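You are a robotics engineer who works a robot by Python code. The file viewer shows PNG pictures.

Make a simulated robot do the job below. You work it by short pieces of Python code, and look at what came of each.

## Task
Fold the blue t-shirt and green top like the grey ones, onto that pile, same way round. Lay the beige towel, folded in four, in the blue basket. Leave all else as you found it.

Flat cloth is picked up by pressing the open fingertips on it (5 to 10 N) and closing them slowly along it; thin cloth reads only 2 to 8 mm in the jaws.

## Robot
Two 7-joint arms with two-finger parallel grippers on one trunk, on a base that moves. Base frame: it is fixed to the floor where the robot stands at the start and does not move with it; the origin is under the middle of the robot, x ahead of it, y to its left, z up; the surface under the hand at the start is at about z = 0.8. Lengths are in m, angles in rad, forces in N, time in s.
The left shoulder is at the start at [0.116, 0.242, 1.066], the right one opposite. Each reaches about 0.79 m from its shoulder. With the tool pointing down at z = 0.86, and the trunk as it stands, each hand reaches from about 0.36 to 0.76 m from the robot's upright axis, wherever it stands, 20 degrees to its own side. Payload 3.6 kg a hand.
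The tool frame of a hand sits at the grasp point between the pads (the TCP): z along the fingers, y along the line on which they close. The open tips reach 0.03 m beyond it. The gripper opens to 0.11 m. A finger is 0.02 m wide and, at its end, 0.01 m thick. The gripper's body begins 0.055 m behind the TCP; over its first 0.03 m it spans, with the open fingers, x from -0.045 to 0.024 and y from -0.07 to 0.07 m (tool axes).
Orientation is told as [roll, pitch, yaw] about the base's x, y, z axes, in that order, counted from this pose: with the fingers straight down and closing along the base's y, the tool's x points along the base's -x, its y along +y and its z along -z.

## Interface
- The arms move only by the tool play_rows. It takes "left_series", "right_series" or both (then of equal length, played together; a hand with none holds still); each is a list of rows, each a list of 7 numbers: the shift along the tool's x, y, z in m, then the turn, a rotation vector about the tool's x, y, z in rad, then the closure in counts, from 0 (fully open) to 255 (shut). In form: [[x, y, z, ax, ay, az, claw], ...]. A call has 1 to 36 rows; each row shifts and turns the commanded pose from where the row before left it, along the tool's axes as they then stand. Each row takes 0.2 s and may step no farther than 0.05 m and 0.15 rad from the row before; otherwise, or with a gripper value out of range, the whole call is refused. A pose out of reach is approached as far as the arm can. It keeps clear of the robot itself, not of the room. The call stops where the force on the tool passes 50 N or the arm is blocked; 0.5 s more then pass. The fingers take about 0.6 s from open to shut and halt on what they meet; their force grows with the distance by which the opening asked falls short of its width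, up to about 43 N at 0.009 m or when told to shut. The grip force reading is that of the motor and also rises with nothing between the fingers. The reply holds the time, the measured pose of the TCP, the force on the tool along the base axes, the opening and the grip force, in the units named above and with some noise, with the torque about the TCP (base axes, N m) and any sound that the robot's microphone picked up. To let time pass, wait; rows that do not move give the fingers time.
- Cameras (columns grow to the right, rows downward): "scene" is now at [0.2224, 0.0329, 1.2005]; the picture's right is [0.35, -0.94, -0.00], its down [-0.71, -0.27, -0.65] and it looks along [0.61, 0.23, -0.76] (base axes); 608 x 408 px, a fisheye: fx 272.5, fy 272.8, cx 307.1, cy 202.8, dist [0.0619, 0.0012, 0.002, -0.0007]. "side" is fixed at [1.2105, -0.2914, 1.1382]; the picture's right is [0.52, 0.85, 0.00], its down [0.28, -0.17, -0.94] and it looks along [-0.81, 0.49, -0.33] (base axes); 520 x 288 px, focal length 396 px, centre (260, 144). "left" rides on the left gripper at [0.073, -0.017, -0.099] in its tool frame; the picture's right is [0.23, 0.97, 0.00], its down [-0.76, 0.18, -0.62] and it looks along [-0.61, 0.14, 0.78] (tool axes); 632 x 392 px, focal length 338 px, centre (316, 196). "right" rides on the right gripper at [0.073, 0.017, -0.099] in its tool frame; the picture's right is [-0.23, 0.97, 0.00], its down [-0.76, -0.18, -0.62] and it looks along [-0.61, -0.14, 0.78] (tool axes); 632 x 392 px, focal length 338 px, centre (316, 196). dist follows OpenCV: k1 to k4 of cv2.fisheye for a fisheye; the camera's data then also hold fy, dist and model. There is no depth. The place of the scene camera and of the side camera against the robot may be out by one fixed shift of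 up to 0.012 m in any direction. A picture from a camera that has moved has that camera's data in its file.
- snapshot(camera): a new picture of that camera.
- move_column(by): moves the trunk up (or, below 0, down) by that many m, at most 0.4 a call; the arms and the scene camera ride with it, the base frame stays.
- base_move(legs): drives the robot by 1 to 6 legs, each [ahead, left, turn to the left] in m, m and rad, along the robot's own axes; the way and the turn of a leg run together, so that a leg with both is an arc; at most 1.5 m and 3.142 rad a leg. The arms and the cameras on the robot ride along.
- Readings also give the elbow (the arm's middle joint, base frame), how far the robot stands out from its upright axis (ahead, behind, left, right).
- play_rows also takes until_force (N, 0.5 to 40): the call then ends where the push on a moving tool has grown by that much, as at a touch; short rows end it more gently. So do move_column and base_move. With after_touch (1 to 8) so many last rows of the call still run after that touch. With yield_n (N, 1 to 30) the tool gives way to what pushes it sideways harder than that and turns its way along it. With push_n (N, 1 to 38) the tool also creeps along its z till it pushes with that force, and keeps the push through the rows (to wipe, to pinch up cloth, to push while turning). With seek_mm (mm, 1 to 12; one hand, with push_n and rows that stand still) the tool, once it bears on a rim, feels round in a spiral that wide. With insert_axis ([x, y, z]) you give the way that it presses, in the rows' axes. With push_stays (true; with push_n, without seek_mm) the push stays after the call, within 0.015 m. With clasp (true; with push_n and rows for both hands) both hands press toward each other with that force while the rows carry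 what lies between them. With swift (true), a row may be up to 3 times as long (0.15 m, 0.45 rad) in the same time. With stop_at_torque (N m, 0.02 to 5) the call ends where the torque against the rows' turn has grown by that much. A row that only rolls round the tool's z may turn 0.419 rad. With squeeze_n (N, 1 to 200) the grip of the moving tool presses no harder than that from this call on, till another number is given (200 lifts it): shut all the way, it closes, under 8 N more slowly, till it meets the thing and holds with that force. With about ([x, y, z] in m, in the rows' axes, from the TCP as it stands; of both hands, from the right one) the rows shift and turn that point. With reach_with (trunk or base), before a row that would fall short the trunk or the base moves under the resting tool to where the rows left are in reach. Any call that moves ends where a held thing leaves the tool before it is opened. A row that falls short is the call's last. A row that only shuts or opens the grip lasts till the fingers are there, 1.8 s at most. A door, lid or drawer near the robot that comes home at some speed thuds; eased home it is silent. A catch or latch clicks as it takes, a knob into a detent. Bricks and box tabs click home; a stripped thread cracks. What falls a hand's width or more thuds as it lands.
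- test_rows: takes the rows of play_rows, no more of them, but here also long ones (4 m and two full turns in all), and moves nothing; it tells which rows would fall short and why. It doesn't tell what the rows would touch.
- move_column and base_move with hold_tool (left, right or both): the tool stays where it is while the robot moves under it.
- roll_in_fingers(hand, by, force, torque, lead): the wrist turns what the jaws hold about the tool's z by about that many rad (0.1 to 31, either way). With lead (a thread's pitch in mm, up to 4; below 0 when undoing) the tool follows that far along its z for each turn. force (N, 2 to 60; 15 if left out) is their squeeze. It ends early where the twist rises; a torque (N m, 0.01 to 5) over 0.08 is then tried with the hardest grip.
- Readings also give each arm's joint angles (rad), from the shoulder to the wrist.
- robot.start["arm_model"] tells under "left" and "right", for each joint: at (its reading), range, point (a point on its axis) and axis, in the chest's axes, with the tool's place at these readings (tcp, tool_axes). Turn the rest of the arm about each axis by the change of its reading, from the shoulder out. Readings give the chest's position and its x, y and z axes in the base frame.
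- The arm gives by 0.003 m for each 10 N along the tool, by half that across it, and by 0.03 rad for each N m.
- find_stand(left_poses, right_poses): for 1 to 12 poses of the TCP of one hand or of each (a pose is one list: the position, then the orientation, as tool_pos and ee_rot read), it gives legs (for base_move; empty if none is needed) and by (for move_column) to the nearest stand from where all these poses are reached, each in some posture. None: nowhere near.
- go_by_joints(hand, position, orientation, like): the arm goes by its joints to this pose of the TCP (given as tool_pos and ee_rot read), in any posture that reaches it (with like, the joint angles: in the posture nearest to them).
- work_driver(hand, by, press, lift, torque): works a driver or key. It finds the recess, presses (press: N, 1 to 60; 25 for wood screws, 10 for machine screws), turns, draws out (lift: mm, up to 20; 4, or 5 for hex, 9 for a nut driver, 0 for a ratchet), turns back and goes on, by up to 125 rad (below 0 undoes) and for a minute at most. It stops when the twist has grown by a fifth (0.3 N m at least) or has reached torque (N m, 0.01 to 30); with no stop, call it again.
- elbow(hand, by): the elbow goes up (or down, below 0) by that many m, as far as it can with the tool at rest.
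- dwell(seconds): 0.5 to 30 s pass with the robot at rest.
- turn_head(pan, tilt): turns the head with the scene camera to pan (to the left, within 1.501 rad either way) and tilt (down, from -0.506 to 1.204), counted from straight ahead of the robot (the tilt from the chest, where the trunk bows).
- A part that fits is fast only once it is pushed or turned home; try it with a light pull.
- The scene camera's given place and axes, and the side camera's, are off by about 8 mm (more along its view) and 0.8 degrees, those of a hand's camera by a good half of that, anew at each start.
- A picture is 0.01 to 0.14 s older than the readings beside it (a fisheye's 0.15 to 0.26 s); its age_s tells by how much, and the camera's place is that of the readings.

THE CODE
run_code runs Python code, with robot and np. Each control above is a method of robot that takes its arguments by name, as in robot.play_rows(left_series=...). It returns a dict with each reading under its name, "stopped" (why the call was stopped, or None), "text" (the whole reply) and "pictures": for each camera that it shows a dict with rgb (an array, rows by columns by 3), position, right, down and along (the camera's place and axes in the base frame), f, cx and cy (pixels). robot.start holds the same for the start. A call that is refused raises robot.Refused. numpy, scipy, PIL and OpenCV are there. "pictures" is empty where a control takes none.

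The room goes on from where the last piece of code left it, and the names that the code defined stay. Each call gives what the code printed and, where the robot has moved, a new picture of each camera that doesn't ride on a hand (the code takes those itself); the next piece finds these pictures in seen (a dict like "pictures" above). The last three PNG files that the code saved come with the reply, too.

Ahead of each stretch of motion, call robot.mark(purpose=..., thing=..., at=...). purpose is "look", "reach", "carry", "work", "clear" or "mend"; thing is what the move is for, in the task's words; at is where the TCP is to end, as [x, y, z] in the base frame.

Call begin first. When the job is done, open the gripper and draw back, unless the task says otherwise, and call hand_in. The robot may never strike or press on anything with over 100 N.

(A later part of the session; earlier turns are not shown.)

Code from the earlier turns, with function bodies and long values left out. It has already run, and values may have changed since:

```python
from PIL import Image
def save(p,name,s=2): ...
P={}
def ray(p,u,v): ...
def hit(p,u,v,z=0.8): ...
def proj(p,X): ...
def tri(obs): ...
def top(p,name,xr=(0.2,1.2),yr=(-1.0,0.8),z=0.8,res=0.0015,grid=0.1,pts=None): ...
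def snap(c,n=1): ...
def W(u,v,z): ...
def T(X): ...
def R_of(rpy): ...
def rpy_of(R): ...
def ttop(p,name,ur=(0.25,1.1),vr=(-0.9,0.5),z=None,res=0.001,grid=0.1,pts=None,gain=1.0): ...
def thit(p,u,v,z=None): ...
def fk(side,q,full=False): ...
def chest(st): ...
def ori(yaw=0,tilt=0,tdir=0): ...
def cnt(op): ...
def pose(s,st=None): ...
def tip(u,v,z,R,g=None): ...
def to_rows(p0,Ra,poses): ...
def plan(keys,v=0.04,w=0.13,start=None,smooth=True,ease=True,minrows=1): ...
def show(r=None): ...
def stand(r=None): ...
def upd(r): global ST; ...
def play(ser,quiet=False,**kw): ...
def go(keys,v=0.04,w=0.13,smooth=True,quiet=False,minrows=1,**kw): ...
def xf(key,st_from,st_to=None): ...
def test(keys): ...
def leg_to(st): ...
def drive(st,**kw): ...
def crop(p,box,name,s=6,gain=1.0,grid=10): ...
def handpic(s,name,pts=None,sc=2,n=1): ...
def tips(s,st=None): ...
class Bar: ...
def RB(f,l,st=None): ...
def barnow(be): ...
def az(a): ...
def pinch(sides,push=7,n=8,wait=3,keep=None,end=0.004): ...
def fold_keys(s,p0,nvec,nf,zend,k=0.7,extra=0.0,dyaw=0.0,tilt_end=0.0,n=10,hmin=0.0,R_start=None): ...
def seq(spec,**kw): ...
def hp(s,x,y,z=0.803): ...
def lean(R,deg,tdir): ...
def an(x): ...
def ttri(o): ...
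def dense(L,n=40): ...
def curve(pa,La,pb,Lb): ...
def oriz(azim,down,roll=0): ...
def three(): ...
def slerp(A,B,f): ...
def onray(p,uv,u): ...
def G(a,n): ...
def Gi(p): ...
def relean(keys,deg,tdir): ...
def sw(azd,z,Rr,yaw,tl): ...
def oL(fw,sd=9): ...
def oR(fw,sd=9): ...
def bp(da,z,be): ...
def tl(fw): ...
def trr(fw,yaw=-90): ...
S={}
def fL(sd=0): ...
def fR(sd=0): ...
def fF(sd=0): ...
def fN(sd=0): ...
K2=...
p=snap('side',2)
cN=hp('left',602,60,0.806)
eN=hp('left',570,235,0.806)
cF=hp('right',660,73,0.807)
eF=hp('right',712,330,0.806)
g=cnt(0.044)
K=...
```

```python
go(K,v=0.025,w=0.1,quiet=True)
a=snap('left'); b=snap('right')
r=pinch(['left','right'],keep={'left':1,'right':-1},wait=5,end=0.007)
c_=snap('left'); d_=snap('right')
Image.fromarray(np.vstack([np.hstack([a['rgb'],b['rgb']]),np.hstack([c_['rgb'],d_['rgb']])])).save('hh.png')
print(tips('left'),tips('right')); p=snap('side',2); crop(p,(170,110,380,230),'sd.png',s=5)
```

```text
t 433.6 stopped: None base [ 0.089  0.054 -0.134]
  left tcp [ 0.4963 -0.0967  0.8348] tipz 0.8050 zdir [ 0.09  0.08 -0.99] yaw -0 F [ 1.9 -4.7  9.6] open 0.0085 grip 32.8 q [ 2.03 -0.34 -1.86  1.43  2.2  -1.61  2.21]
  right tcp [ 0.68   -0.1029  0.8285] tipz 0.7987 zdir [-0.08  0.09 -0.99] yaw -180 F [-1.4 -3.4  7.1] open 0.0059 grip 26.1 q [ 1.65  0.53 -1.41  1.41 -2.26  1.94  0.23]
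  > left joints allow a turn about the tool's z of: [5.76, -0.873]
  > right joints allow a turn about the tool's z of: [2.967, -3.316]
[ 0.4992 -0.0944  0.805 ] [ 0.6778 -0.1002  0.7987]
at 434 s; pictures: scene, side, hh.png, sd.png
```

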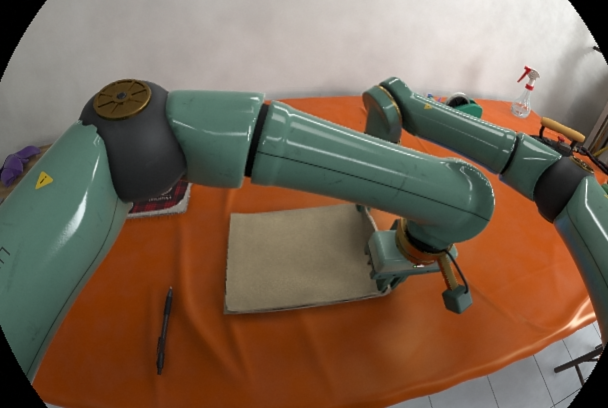

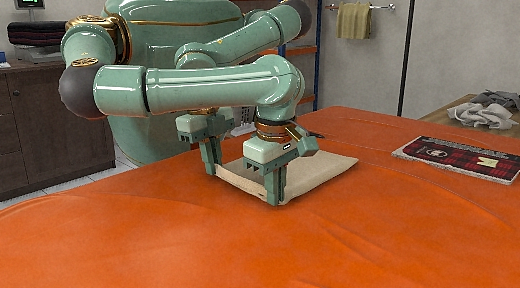

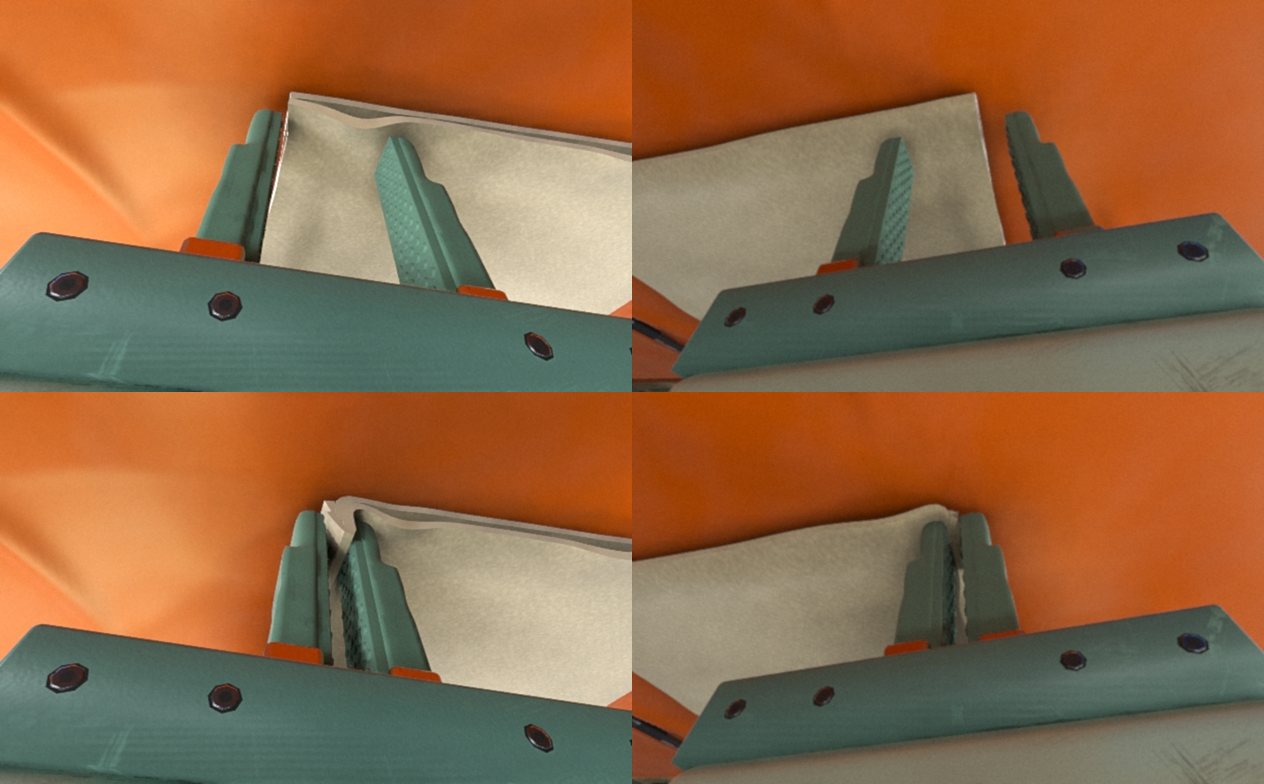

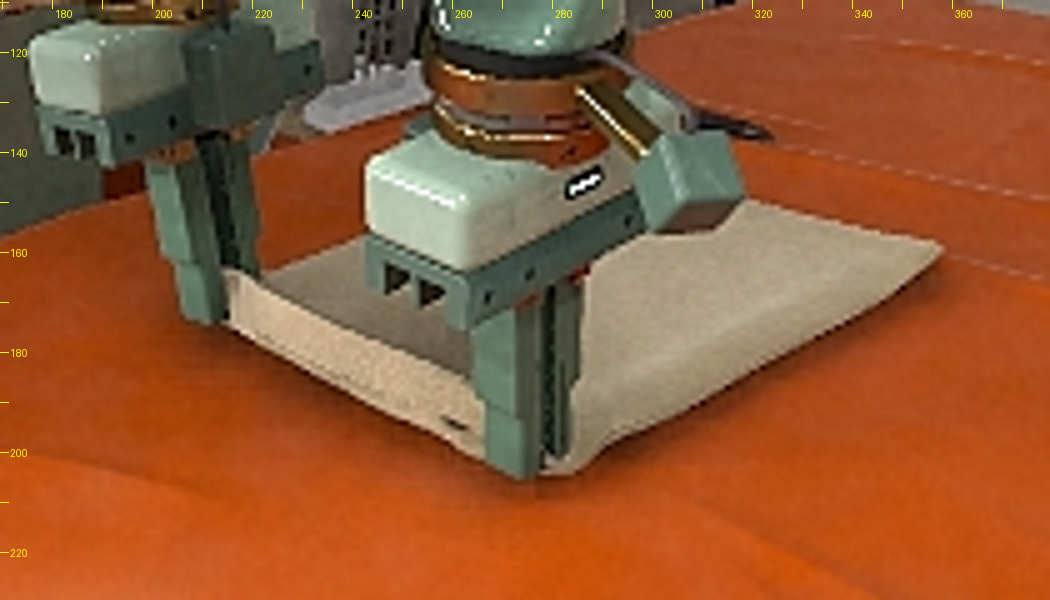

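```python
KF={}
for s,o,v1,sd1 in (('left',fN,0.143,8),('right',fF,0.137,2)):
    t=tips(s); rr=(v1-t[1])/2; L_=[]
    for i in range(1,13):
        f=i/12; ph=np.pi*f
        L_.append(tip(t[0],t[1]+rr*(1-np.cos(ph)),t[2]+0.85*rr*np.sin(ph)+(0.822-t[2])*f,o(-5+(sd1+5)*f)))
    KF[s]=L_
r=test(KF)
if 'every' in r['text']:
    robot.mark(purpose='work',thing='beige towel',at=[float(x) for x in KF['left'][-1][0]])
    go({s:KF[s][:3] for s in KF},v=0.022,w=0.1)
    c_=snap('left'); d_=snap('right'); Image.fromarray(np.hstack([c_['rgb'],d_['rgb']])).save('hh.png')
    p=snap('side',2); crop(p,(170,70,380,230),'sd.png',s=5)
```

```text
every row is in reach
t 435.0 stopped: None base [ 0.089  0.055 -0.134]
  left tcp [ 0.4978 -0.0586  0.9069] tipz 0.8770 zdir [ 0.08  0.04 -1.  ] yaw -0 F [ 0.6 -0.2 -0.4] open 0.0077 grip 29.2 q [ 2.18 -0.16 -1.75  1.62  2.32 -1.65  2.23]
  right tcp [ 0.6791 -0.0654  0.9029] tipz 0.8730 zdir [-0.07  0.06 -1.  ] yaw -180 F [-0.2 -0.   0.6] open 0.0051 grip 43.3 q [ 1.82  0.44 -1.43  1.4  -2.23  2.08  0.25]
  > left joints allow a turn about the tool's z of: [5.934, -1.396]
  > right joints allow a turn about the tool's z of: [2.967, -3.316]
at 435 s; pictures: scene, side, hh.png, sd.png
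```

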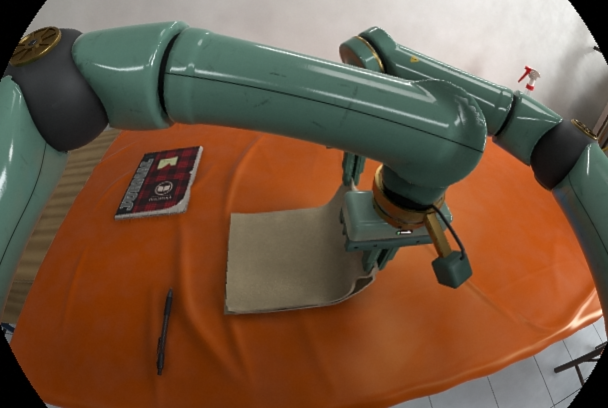

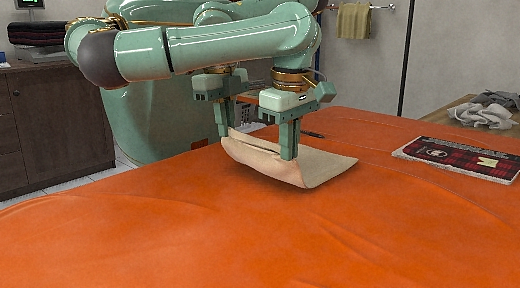

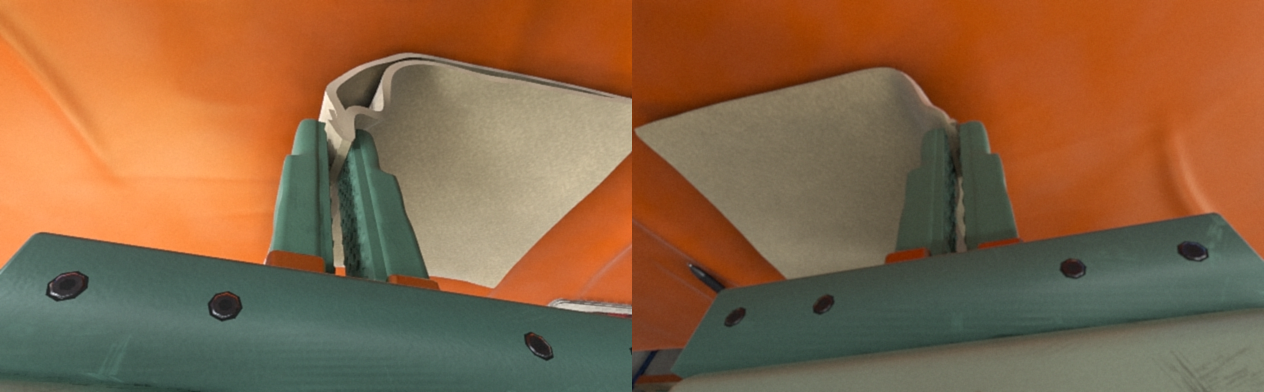

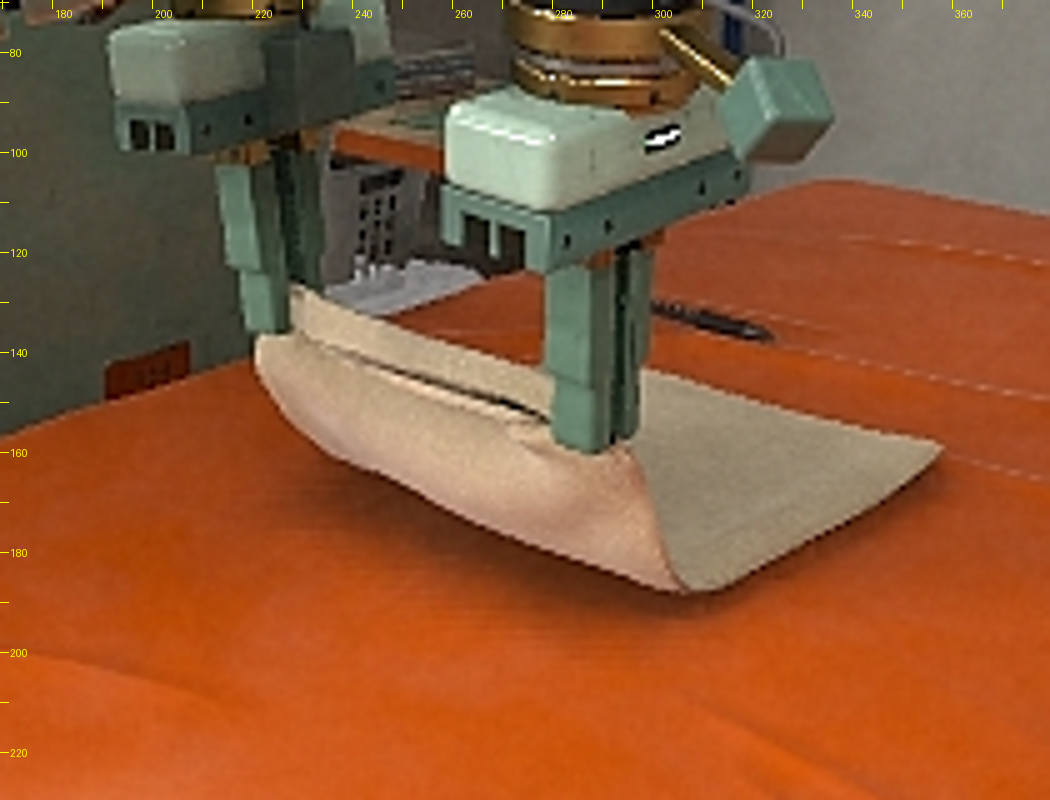

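```python
go({s:KF[s][3:] for s in KF},v=0.022,w=0.1)
c_=snap('left'); d_=snap('right'); P['left']=c_; P['right']=d_; Image.fromarray(np.hstack([c_['rgb'],d_['rgb']])).save('hh.png')
p=snap('side',2); crop(p,(220,70,400,210),'sd.png',s=6)
ps=snap('scene',2); save(ps,'sc.png')
```

```text
t 438.4 stopped: None base [ 0.089  0.055 -0.134]
  left tcp [0.4954 0.1476 0.8519] tipz 0.8223 zdir [ 0.09 -0.14 -0.99] yaw 0 F [1.2 0.7 2.9] open 0.0075 grip 28.4 q [ 1.98  0.64 -1.79  2.31  1.88 -1.51  2.14]
  right tcp [0.6802 0.1381 0.8519] tipz 0.8220 zdir [-0.06 -0.03 -1.  ] yaw 180 F [-0.8  0.2  2.5] open 0.0049 grip 42.8 q [ 1.79 -0.29 -1.54  0.66 -2.26  1.99  0.29]
  > left joints allow a turn about the tool's z of: [5.76, -0.873]
  > right joints allow a turn about the tool's z of: [2.793, -3.316]
at 438 s; pictures: scene, side, hh.png, sd.png, sc.png
```

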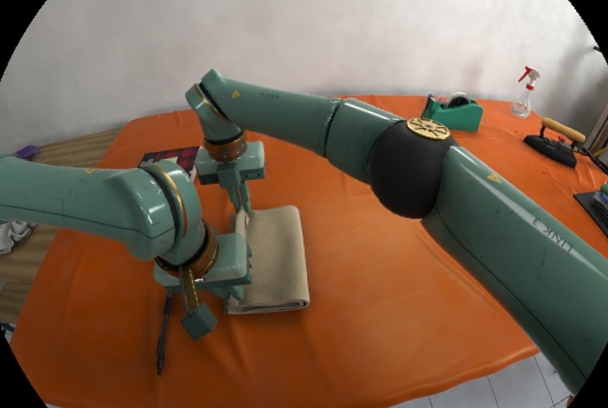

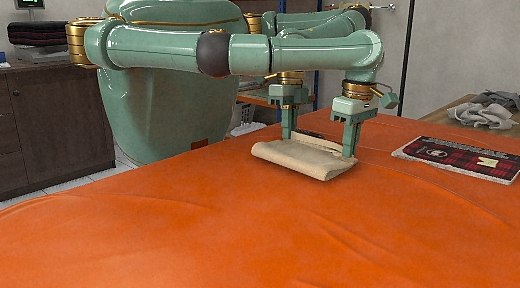

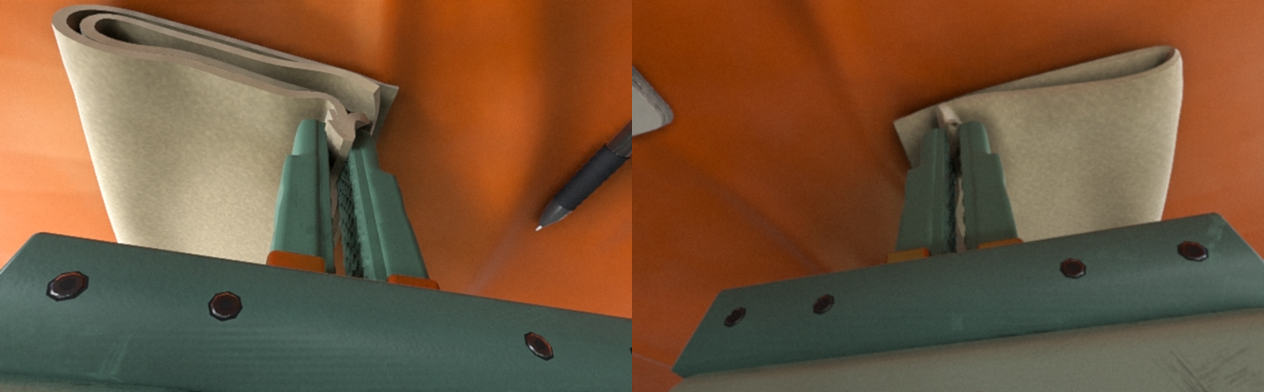

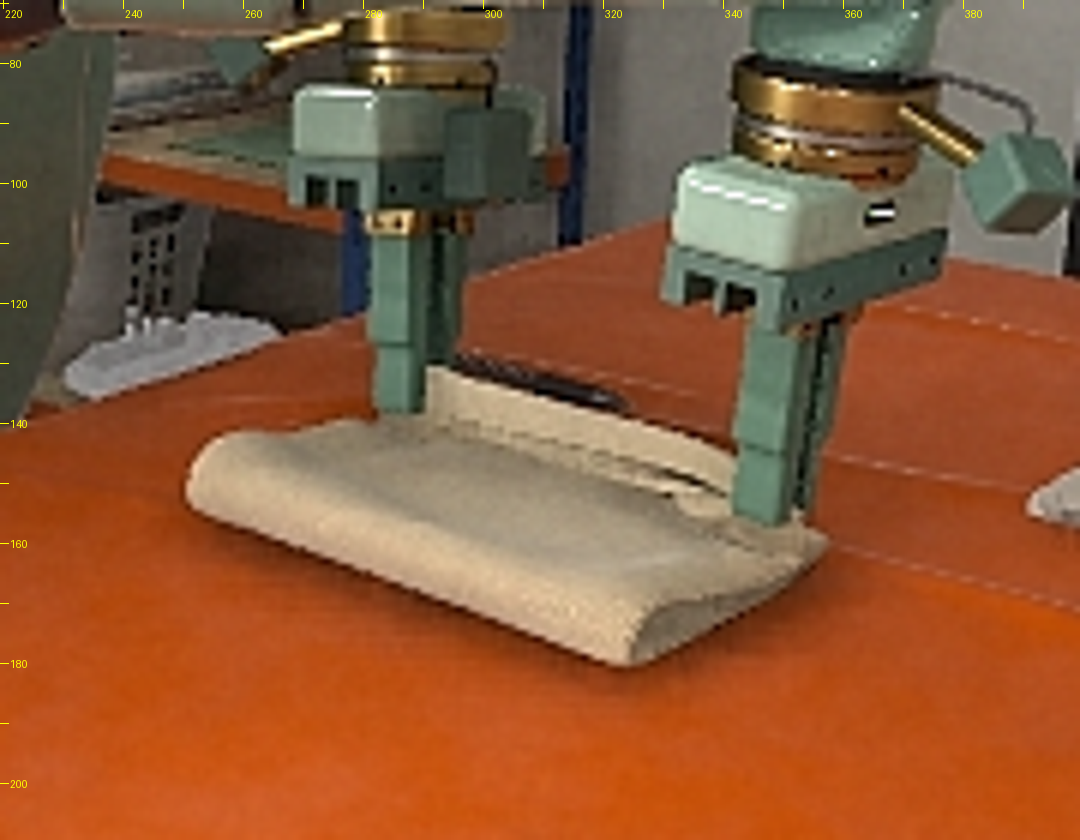

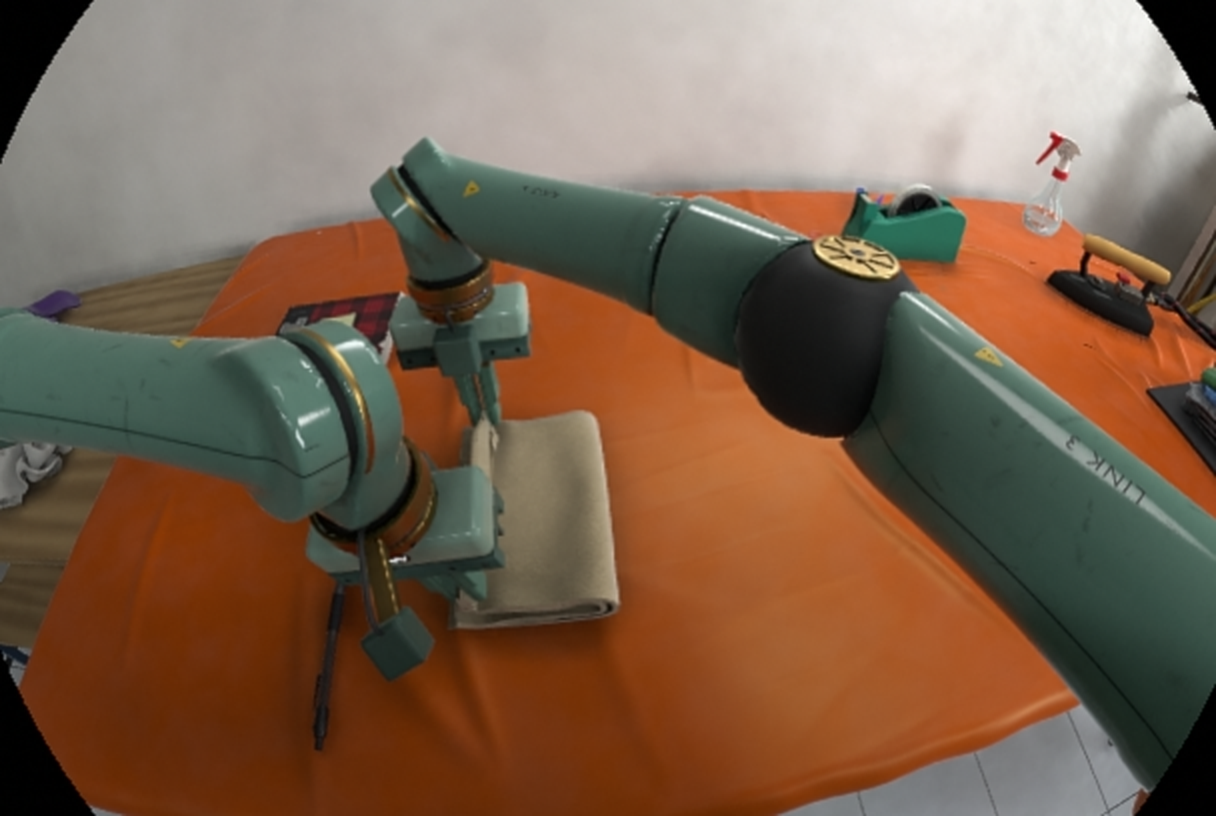

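```python
tL,tR=tips('left'),tips('right'); g=cnt(0.022)
S={}
for s,t,o,sd in (('left',tL,fN,8),('right',tR,fF,2)):
    S[s]=[tip(t[0],t[1]+0.002,0.824,o(sd-1),g),tip(t[0],t[1]+0.003,0.822,o(sd-2),g),tip(t[0],t[1]+0.014,0.818,o(sd-5),g),tip(t[0],t[1]+0.028,0.816,o(sd-9),g),tip(t[0],t[1]+0.042,0.816,o(sd-13),g),tip(t[0],t[1]+0.047,0.842,o(sd-15),g)]
K={'left':[tip(0.50,0.215,0.90,ori(-10,5,0),g),tip(0.50,0.32,0.98,ori(-40,5,0),g)],
   'right':[tip(0.665,0.16,0.89,fF(-10),g),tip(0.595,0.045,0.875,ori(-180,6,90),cnt(0.056))]}
r=test({s:S[s]+K[s] for s in S})
if 'every' in r['text']:
    robot.mark(purpose='clear',thing='beige towel',at=[float(x) for x in S['left'][-1][0]])
    seq(S,quiet=True)
    robot.mark(purpose='reach',thing='beige towel',at=[float(x) for x in K['right'][-1][0]])
    go(K,v=0.035,w=0.135)
    handpic('right','hr.png',n=2)
    p=snap('side',3); crop(p,(220,90,400,210),'sd.png',s=6)
    ps=snap('scene',3); crop(ps,(190,170,350,330),'sc.png',s=6,gain=1.2)
```

```text
every row is in reach
t 442.0 stopped: None base [ 0.089  0.055 -0.134]
  left tcp [0.496  0.3188 1.0098] tipz 0.9799 zdir [ 0.09 -0.   -1.  ] yaw -40 F [ 0.3 -0.3 -0.2] open 0.0216 grip 0.1 q [ 2.39  1.14 -1.65  2.29  2.64 -2.09  1.18]
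  right tcp [0.5953 0.041  0.9044] tipz 0.8746 zdir [ 0.    0.11 -0.99] yaw 180 F [-0.  -0.1  0.4] open 0.056 grip 0.0 q [ 1.74  0.3  -1.34  1.7  -2.32  2.05  0.69]
  > left joints allow a turn about the tool's z of: [4.538, -2.094]
  > right joints allow a turn about the tool's z of: [2.618, -3.84]
at 442 s; pictures: scene, side, hr.png, sd.png, sc.png
```

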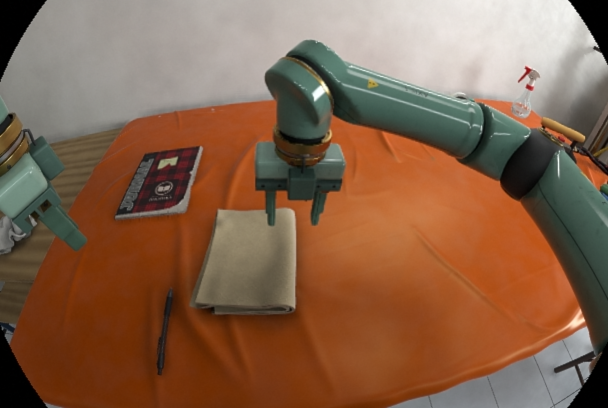

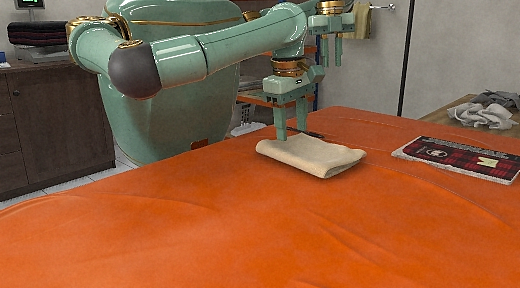

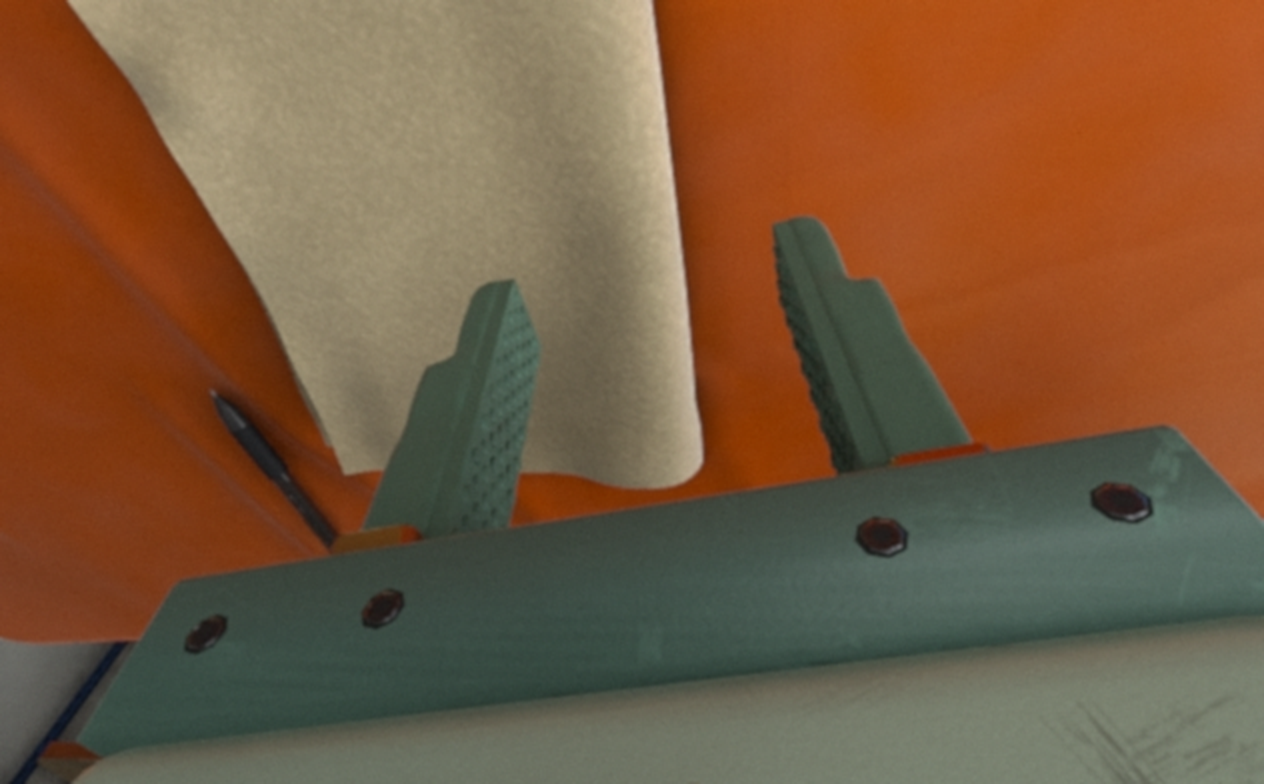

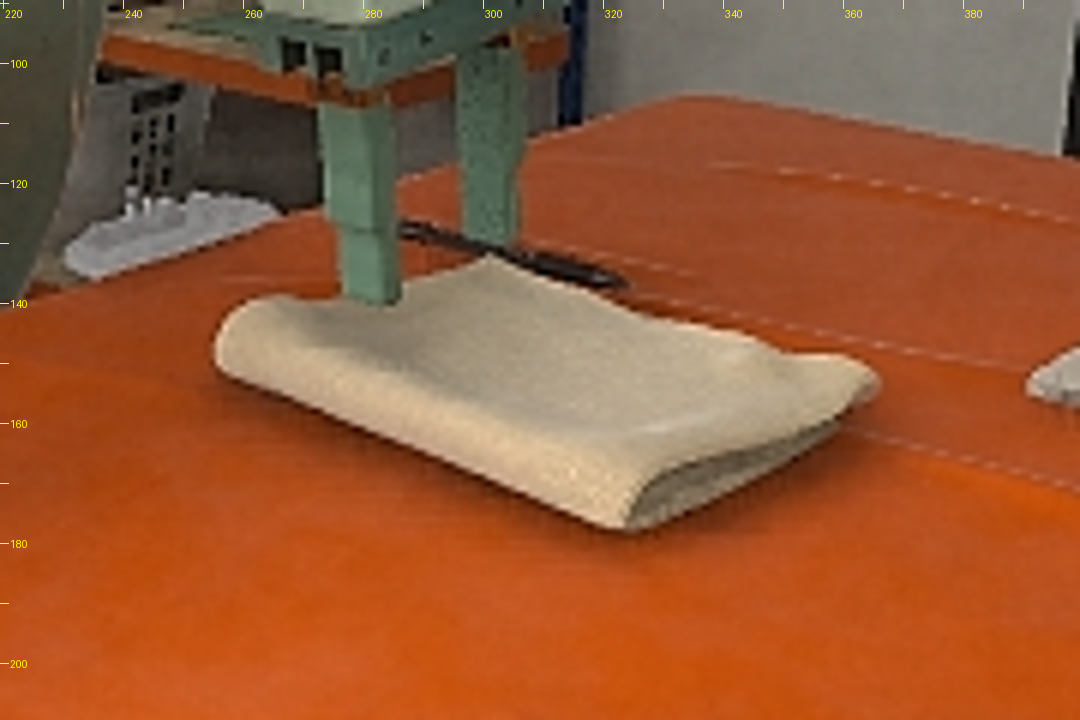

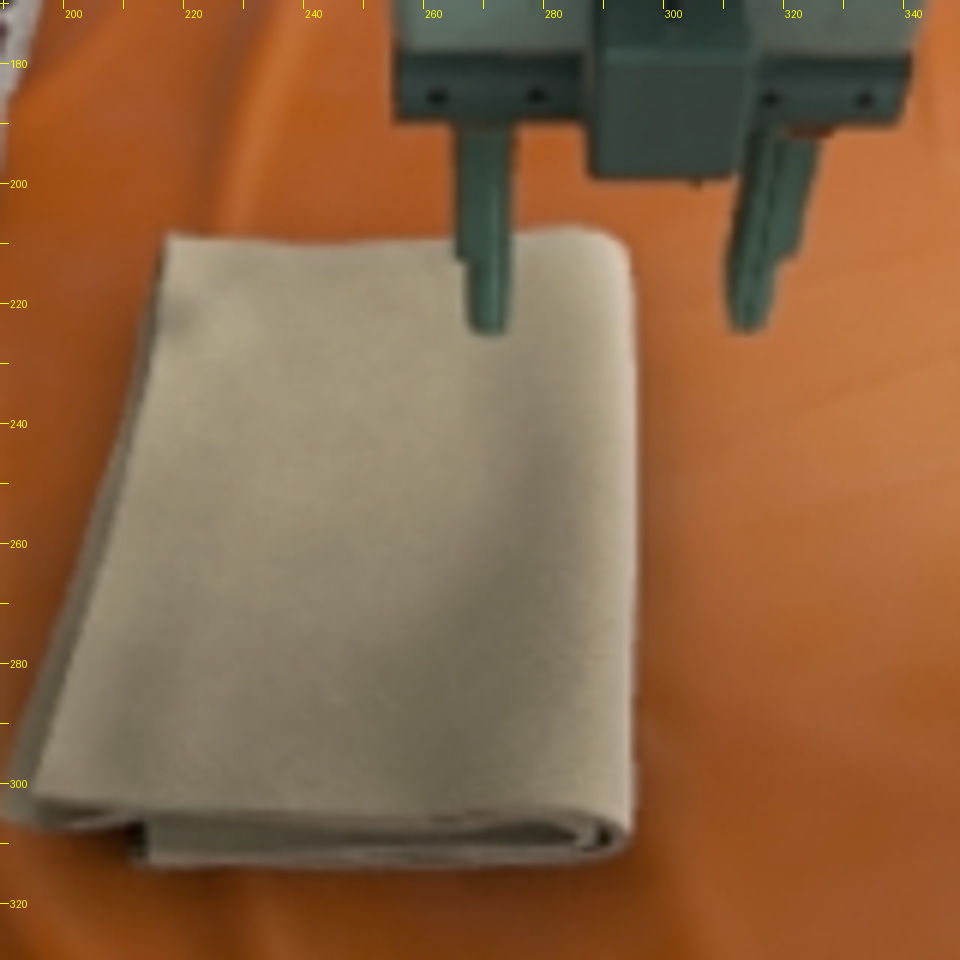

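```python
ps=snap('scene',6); p=snap('side',4); pl=snap('left',2); P['left']=pl
for nm,(x,y,z) in dict(lowNL=(211.5,313,0.802),topNL=(195,302,0.82),top2NL=(189,305,0.812),crN=(295,309,0.812),crF=(294,212,0.812),topFL=(217.5,208.5,0.818)).items(): print(nm,thit(ps,x,y,z).round(3))
print(ttri([(ps,195,302),(p,301.5,132)]),ttri([(ps,217.5,208.5),(p,365.5,152)]))
print('lowFL',thit(p,360,161,0.803),'crF',thit(p,324,177,0.801))
save(pl,'hl.png'); ttop(ps,'tt.png',ur=(0.42,0.78),vr=(-0.05,0.3),res=0.0004,z=0.812,grid=0.05)
```

```text
lowNL [0.489 0.179 0.802]
topNL [0.501 0.201 0.82 ]
top2NL [0.499 0.214 0.812]
crN [0.484 0.047 0.812]
crF [0.681 0.034 0.812]
topFL [0.7   0.186 0.818]
(array([0.4955, 0.1967, 0.8314]), array([0.0002, 0.0002])) (array([0.6897, 0.1821, 0.8298]), array([0.0011, 0.0011]))
lowFL [0.6751 0.1887 0.803 ] crF [0.667  0.0604 0.801 ]
at 442 s; pictures: hl.png, tt.png
```

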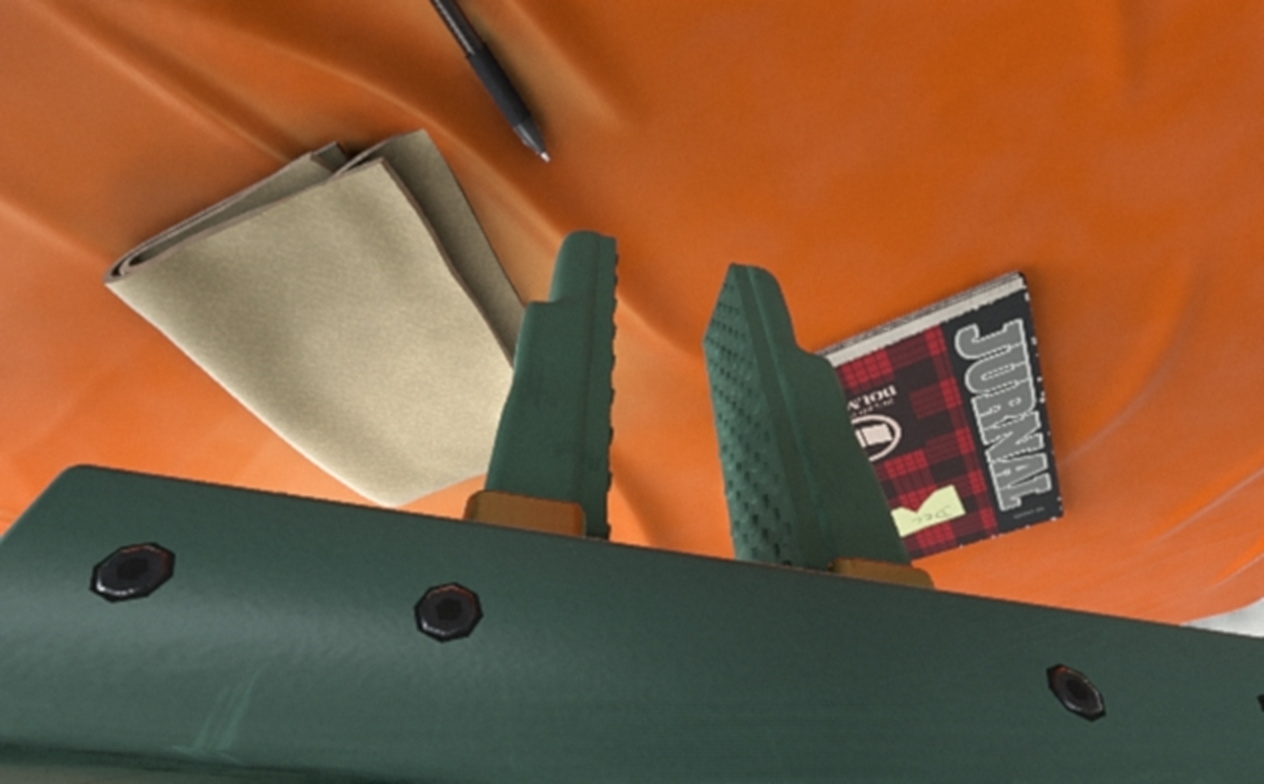

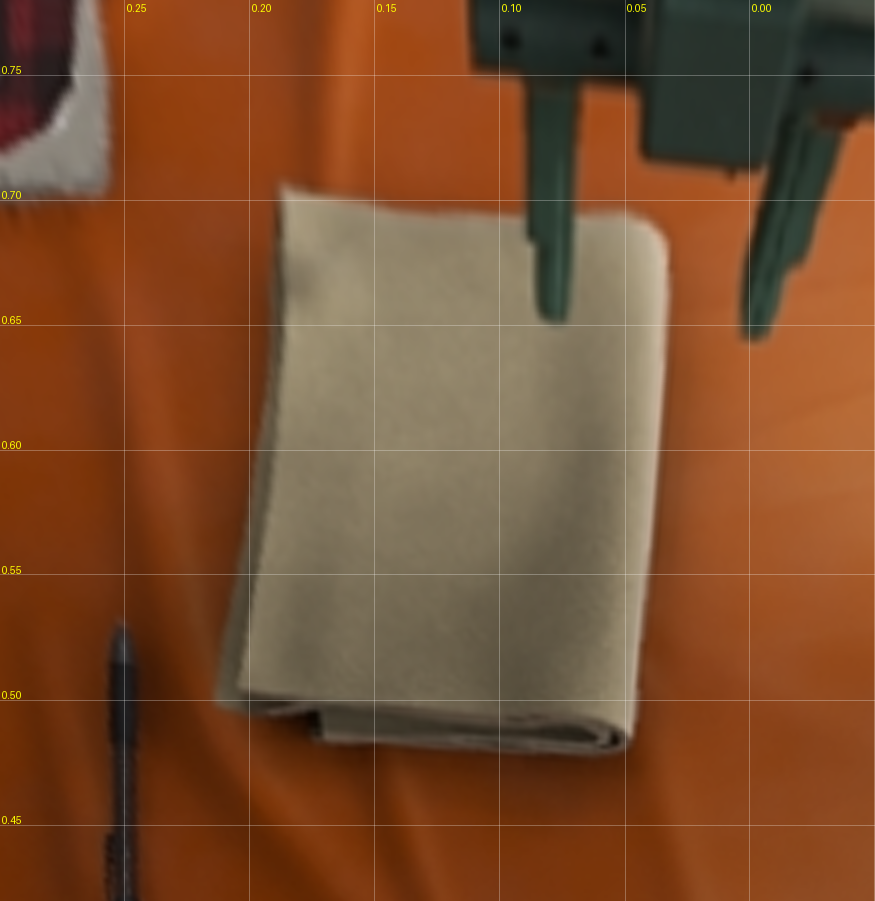

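```python
for x,y in ((655,3),(672,150),(688,300),(702,450)): print(hp('right',x,y,0.812).round(4))
print(hp('right',343,473,0.83).round(3),hp('right',690,478,0.815).round(3))
print(tips('right'))
```

```text
[0.6393 0.0354 0.812 ]
[0.6028 0.0382 0.812 ]
[0.5536 0.0424 0.812 ]
[0.4853 0.049  0.812 ]
[0.507 0.188 0.83 ] [0.473 0.056 0.815]
[0.5953 0.0443 0.8746]
at 442 s; pictures: none, as the robot has not moved
```

```python
g=cnt(0.05); Rr=ori(-185,6,85)
K={'right':[tip(0.589,0.053,0.845,Rr,g),tip(0.5885,0.0555,0.812,Rr,g)]}
r=test(K)
if 'every' in r['text']:
    robot.mark(purpose='reach',thing='beige towel',at=[float(x) for x in K['right'][-1][0]])
    go(K,v=0.025,w=0.1,quiet=True)
    a=snap('right')
    r=pinch(['right'],push=8,keep={'right':-1},wait=6,end=0.009)
    b=snap('right'); Image.fromarray(np.hstack([a['rgb'],b['rgb']])).save('hh.png')
    p=snap('side',3); crop(p,(220,90,400,210),'sd.png',s=6); print(tips('right'))
    handpic('left','hl.png')
```

```text
every row is in reach
t 446.7 stopped: None base [ 0.089  0.055 -0.134]
  left tcp [0.4958 0.3185 1.0101] tipz 0.9802 zdir [ 0.09  0.   -1.  ] yaw -40 F [ 0.3 -0.2  0.1] open 0.0216 grip 0.1 q [ 2.39  1.14 -1.65  2.29  2.64 -2.09  1.18]
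  right tcp [0.5899 0.0736 0.8357] tipz 0.8059 zdir [ 0.01  0.1  -0.99] yaw 175 F [-0.  -3.8  7.2] open 0.0088 grip 33.9 q [ 1.61  0.2  -1.41  1.64 -2.42  1.95  0.84]
  > right joints allow a turn about the tool's z of: [2.443, -4.014]
[0.5901 0.0766 0.8059]
at 447 s; pictures: scene, side, hh.png, sd.png, hl.png
```

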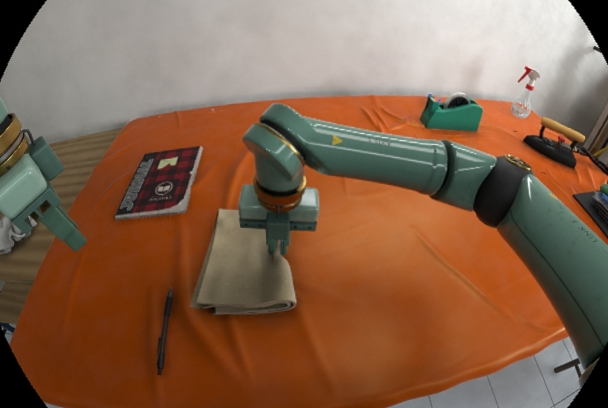

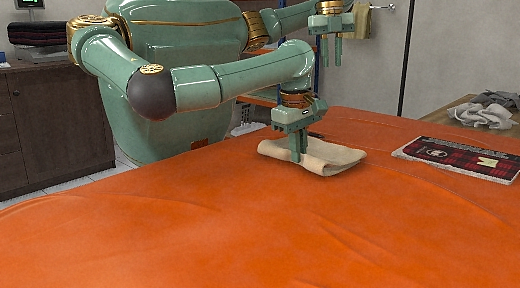

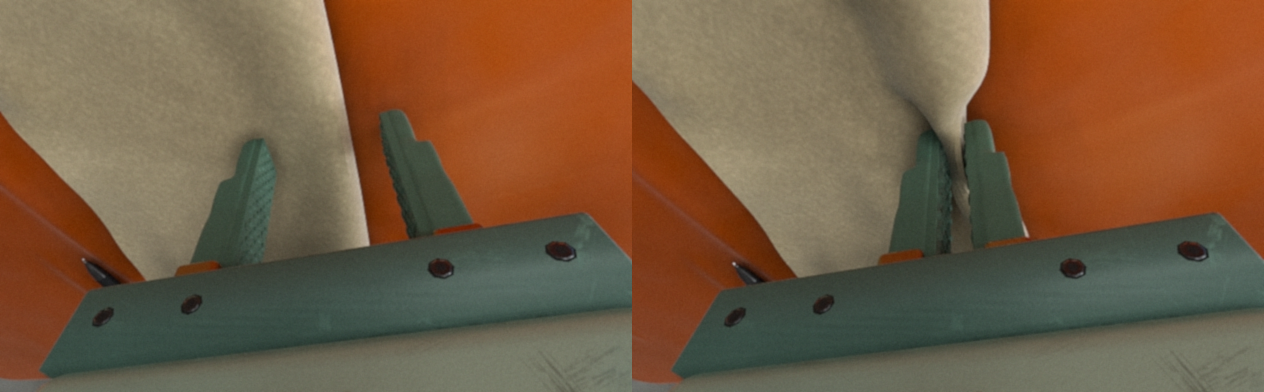

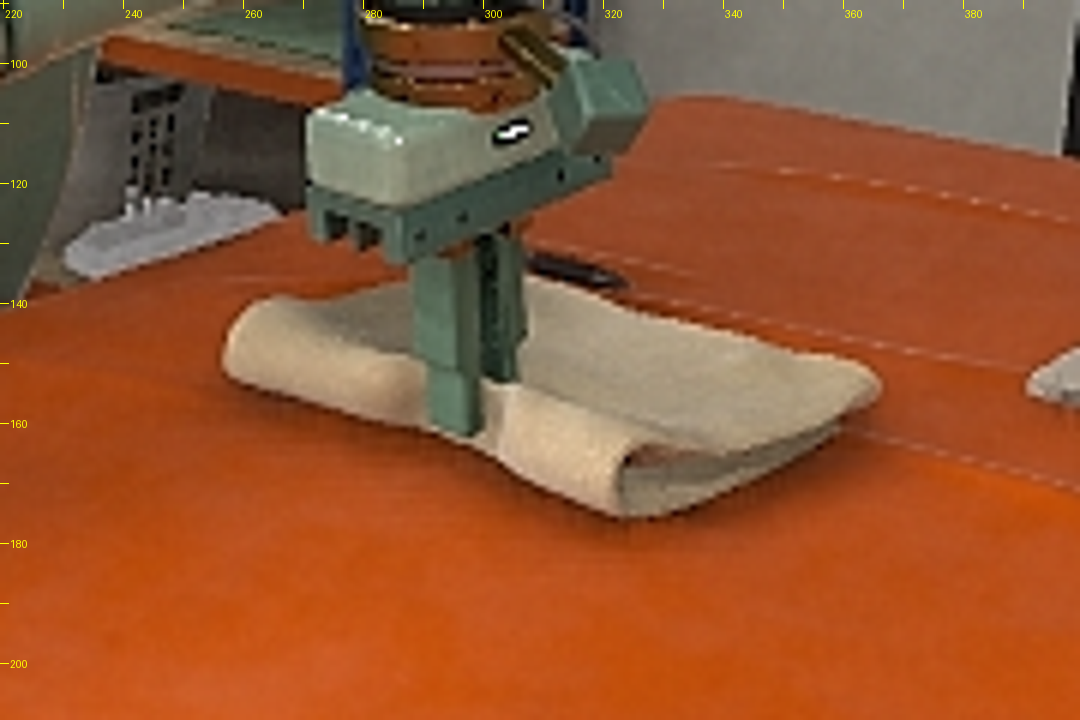

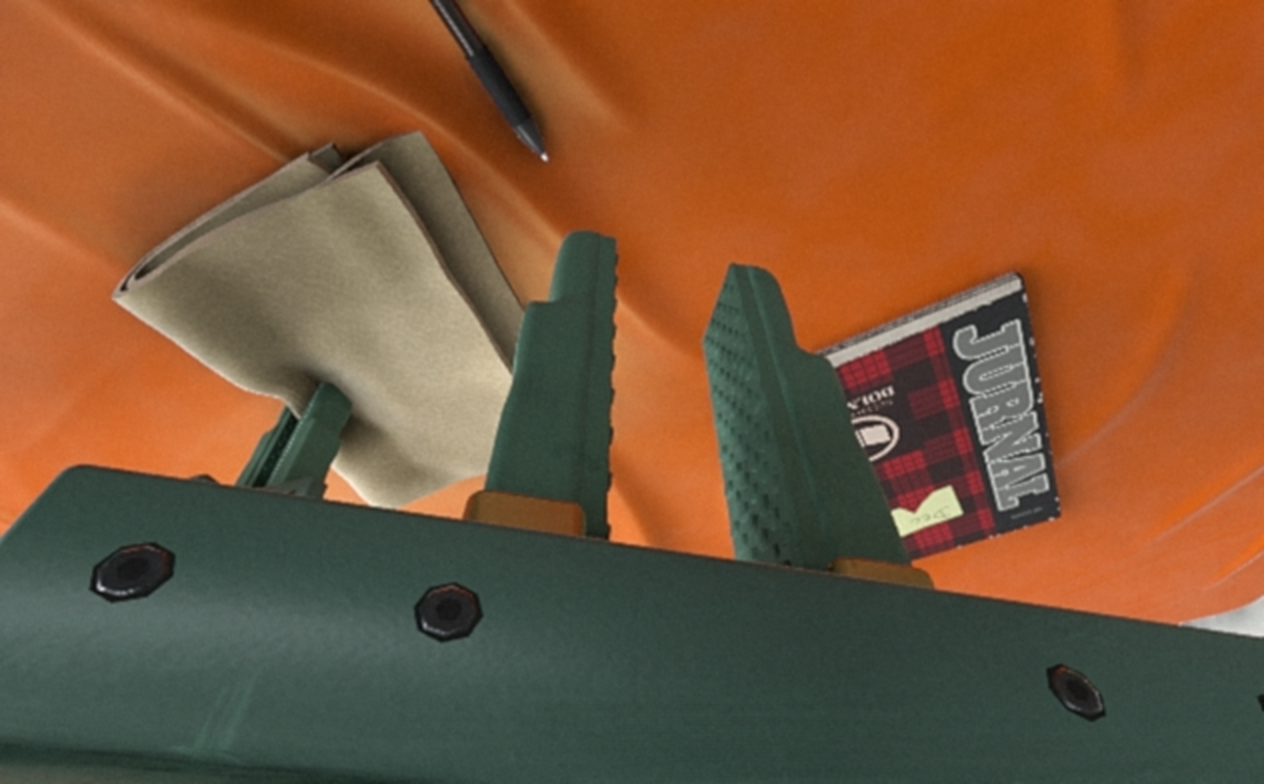

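```python
K={'right':[tip(0.59,0.08,0.845,ori(-185,6,85)),tip(0.592,0.10,0.92,ori(-185,4,85)),tip(0.592,0.075,0.99,ori(-185,2,85)),tip(0.59,0.0,1.03,ori(-185,0,85))]}
r=test(K)
if 'every' in r['text']:
    robot.mark(purpose='carry',thing='beige towel',at=[float(x) for x in K['right'][-1][0]])
    go(K,v=0.024,w=0.1)
    p=snap('side',3); crop(p,(200,20,400,180),'sd.png',s=5)
    ps=snap('scene',3); crop(ps,(240,40,420,220),'sc.png',s=5,gain=1.3)
    handpic('right','hr.png')
```

```text
every row is in reach
t 449.7 stopped: None base [ 0.089  0.055 -0.134]
  left tcp [0.496  0.319  1.0097] tipz 0.9798 zdir [ 0.09  0.   -1.  ] yaw -40 F [ 0.5 -0.1 -0.1] open 0.0216 grip 0.0 q [ 2.38  1.14 -1.65  2.29  2.64 -2.09  1.18]
  right tcp [0.5901 0.001  1.0575] tipz 1.0275 zdir [-0.    0.01 -1.  ] yaw 175 F [ 0.6 -0.1 -0.1] open 0.0085 grip 31.7 q [ 2.13  0.32 -1.35  1.58 -2.17  2.37  0.53]
  > right joints allow a turn about the tool's z of: [2.793, -3.665]
at 450 s; pictures: scene, side, sd.png, sc.png, hr.png
```

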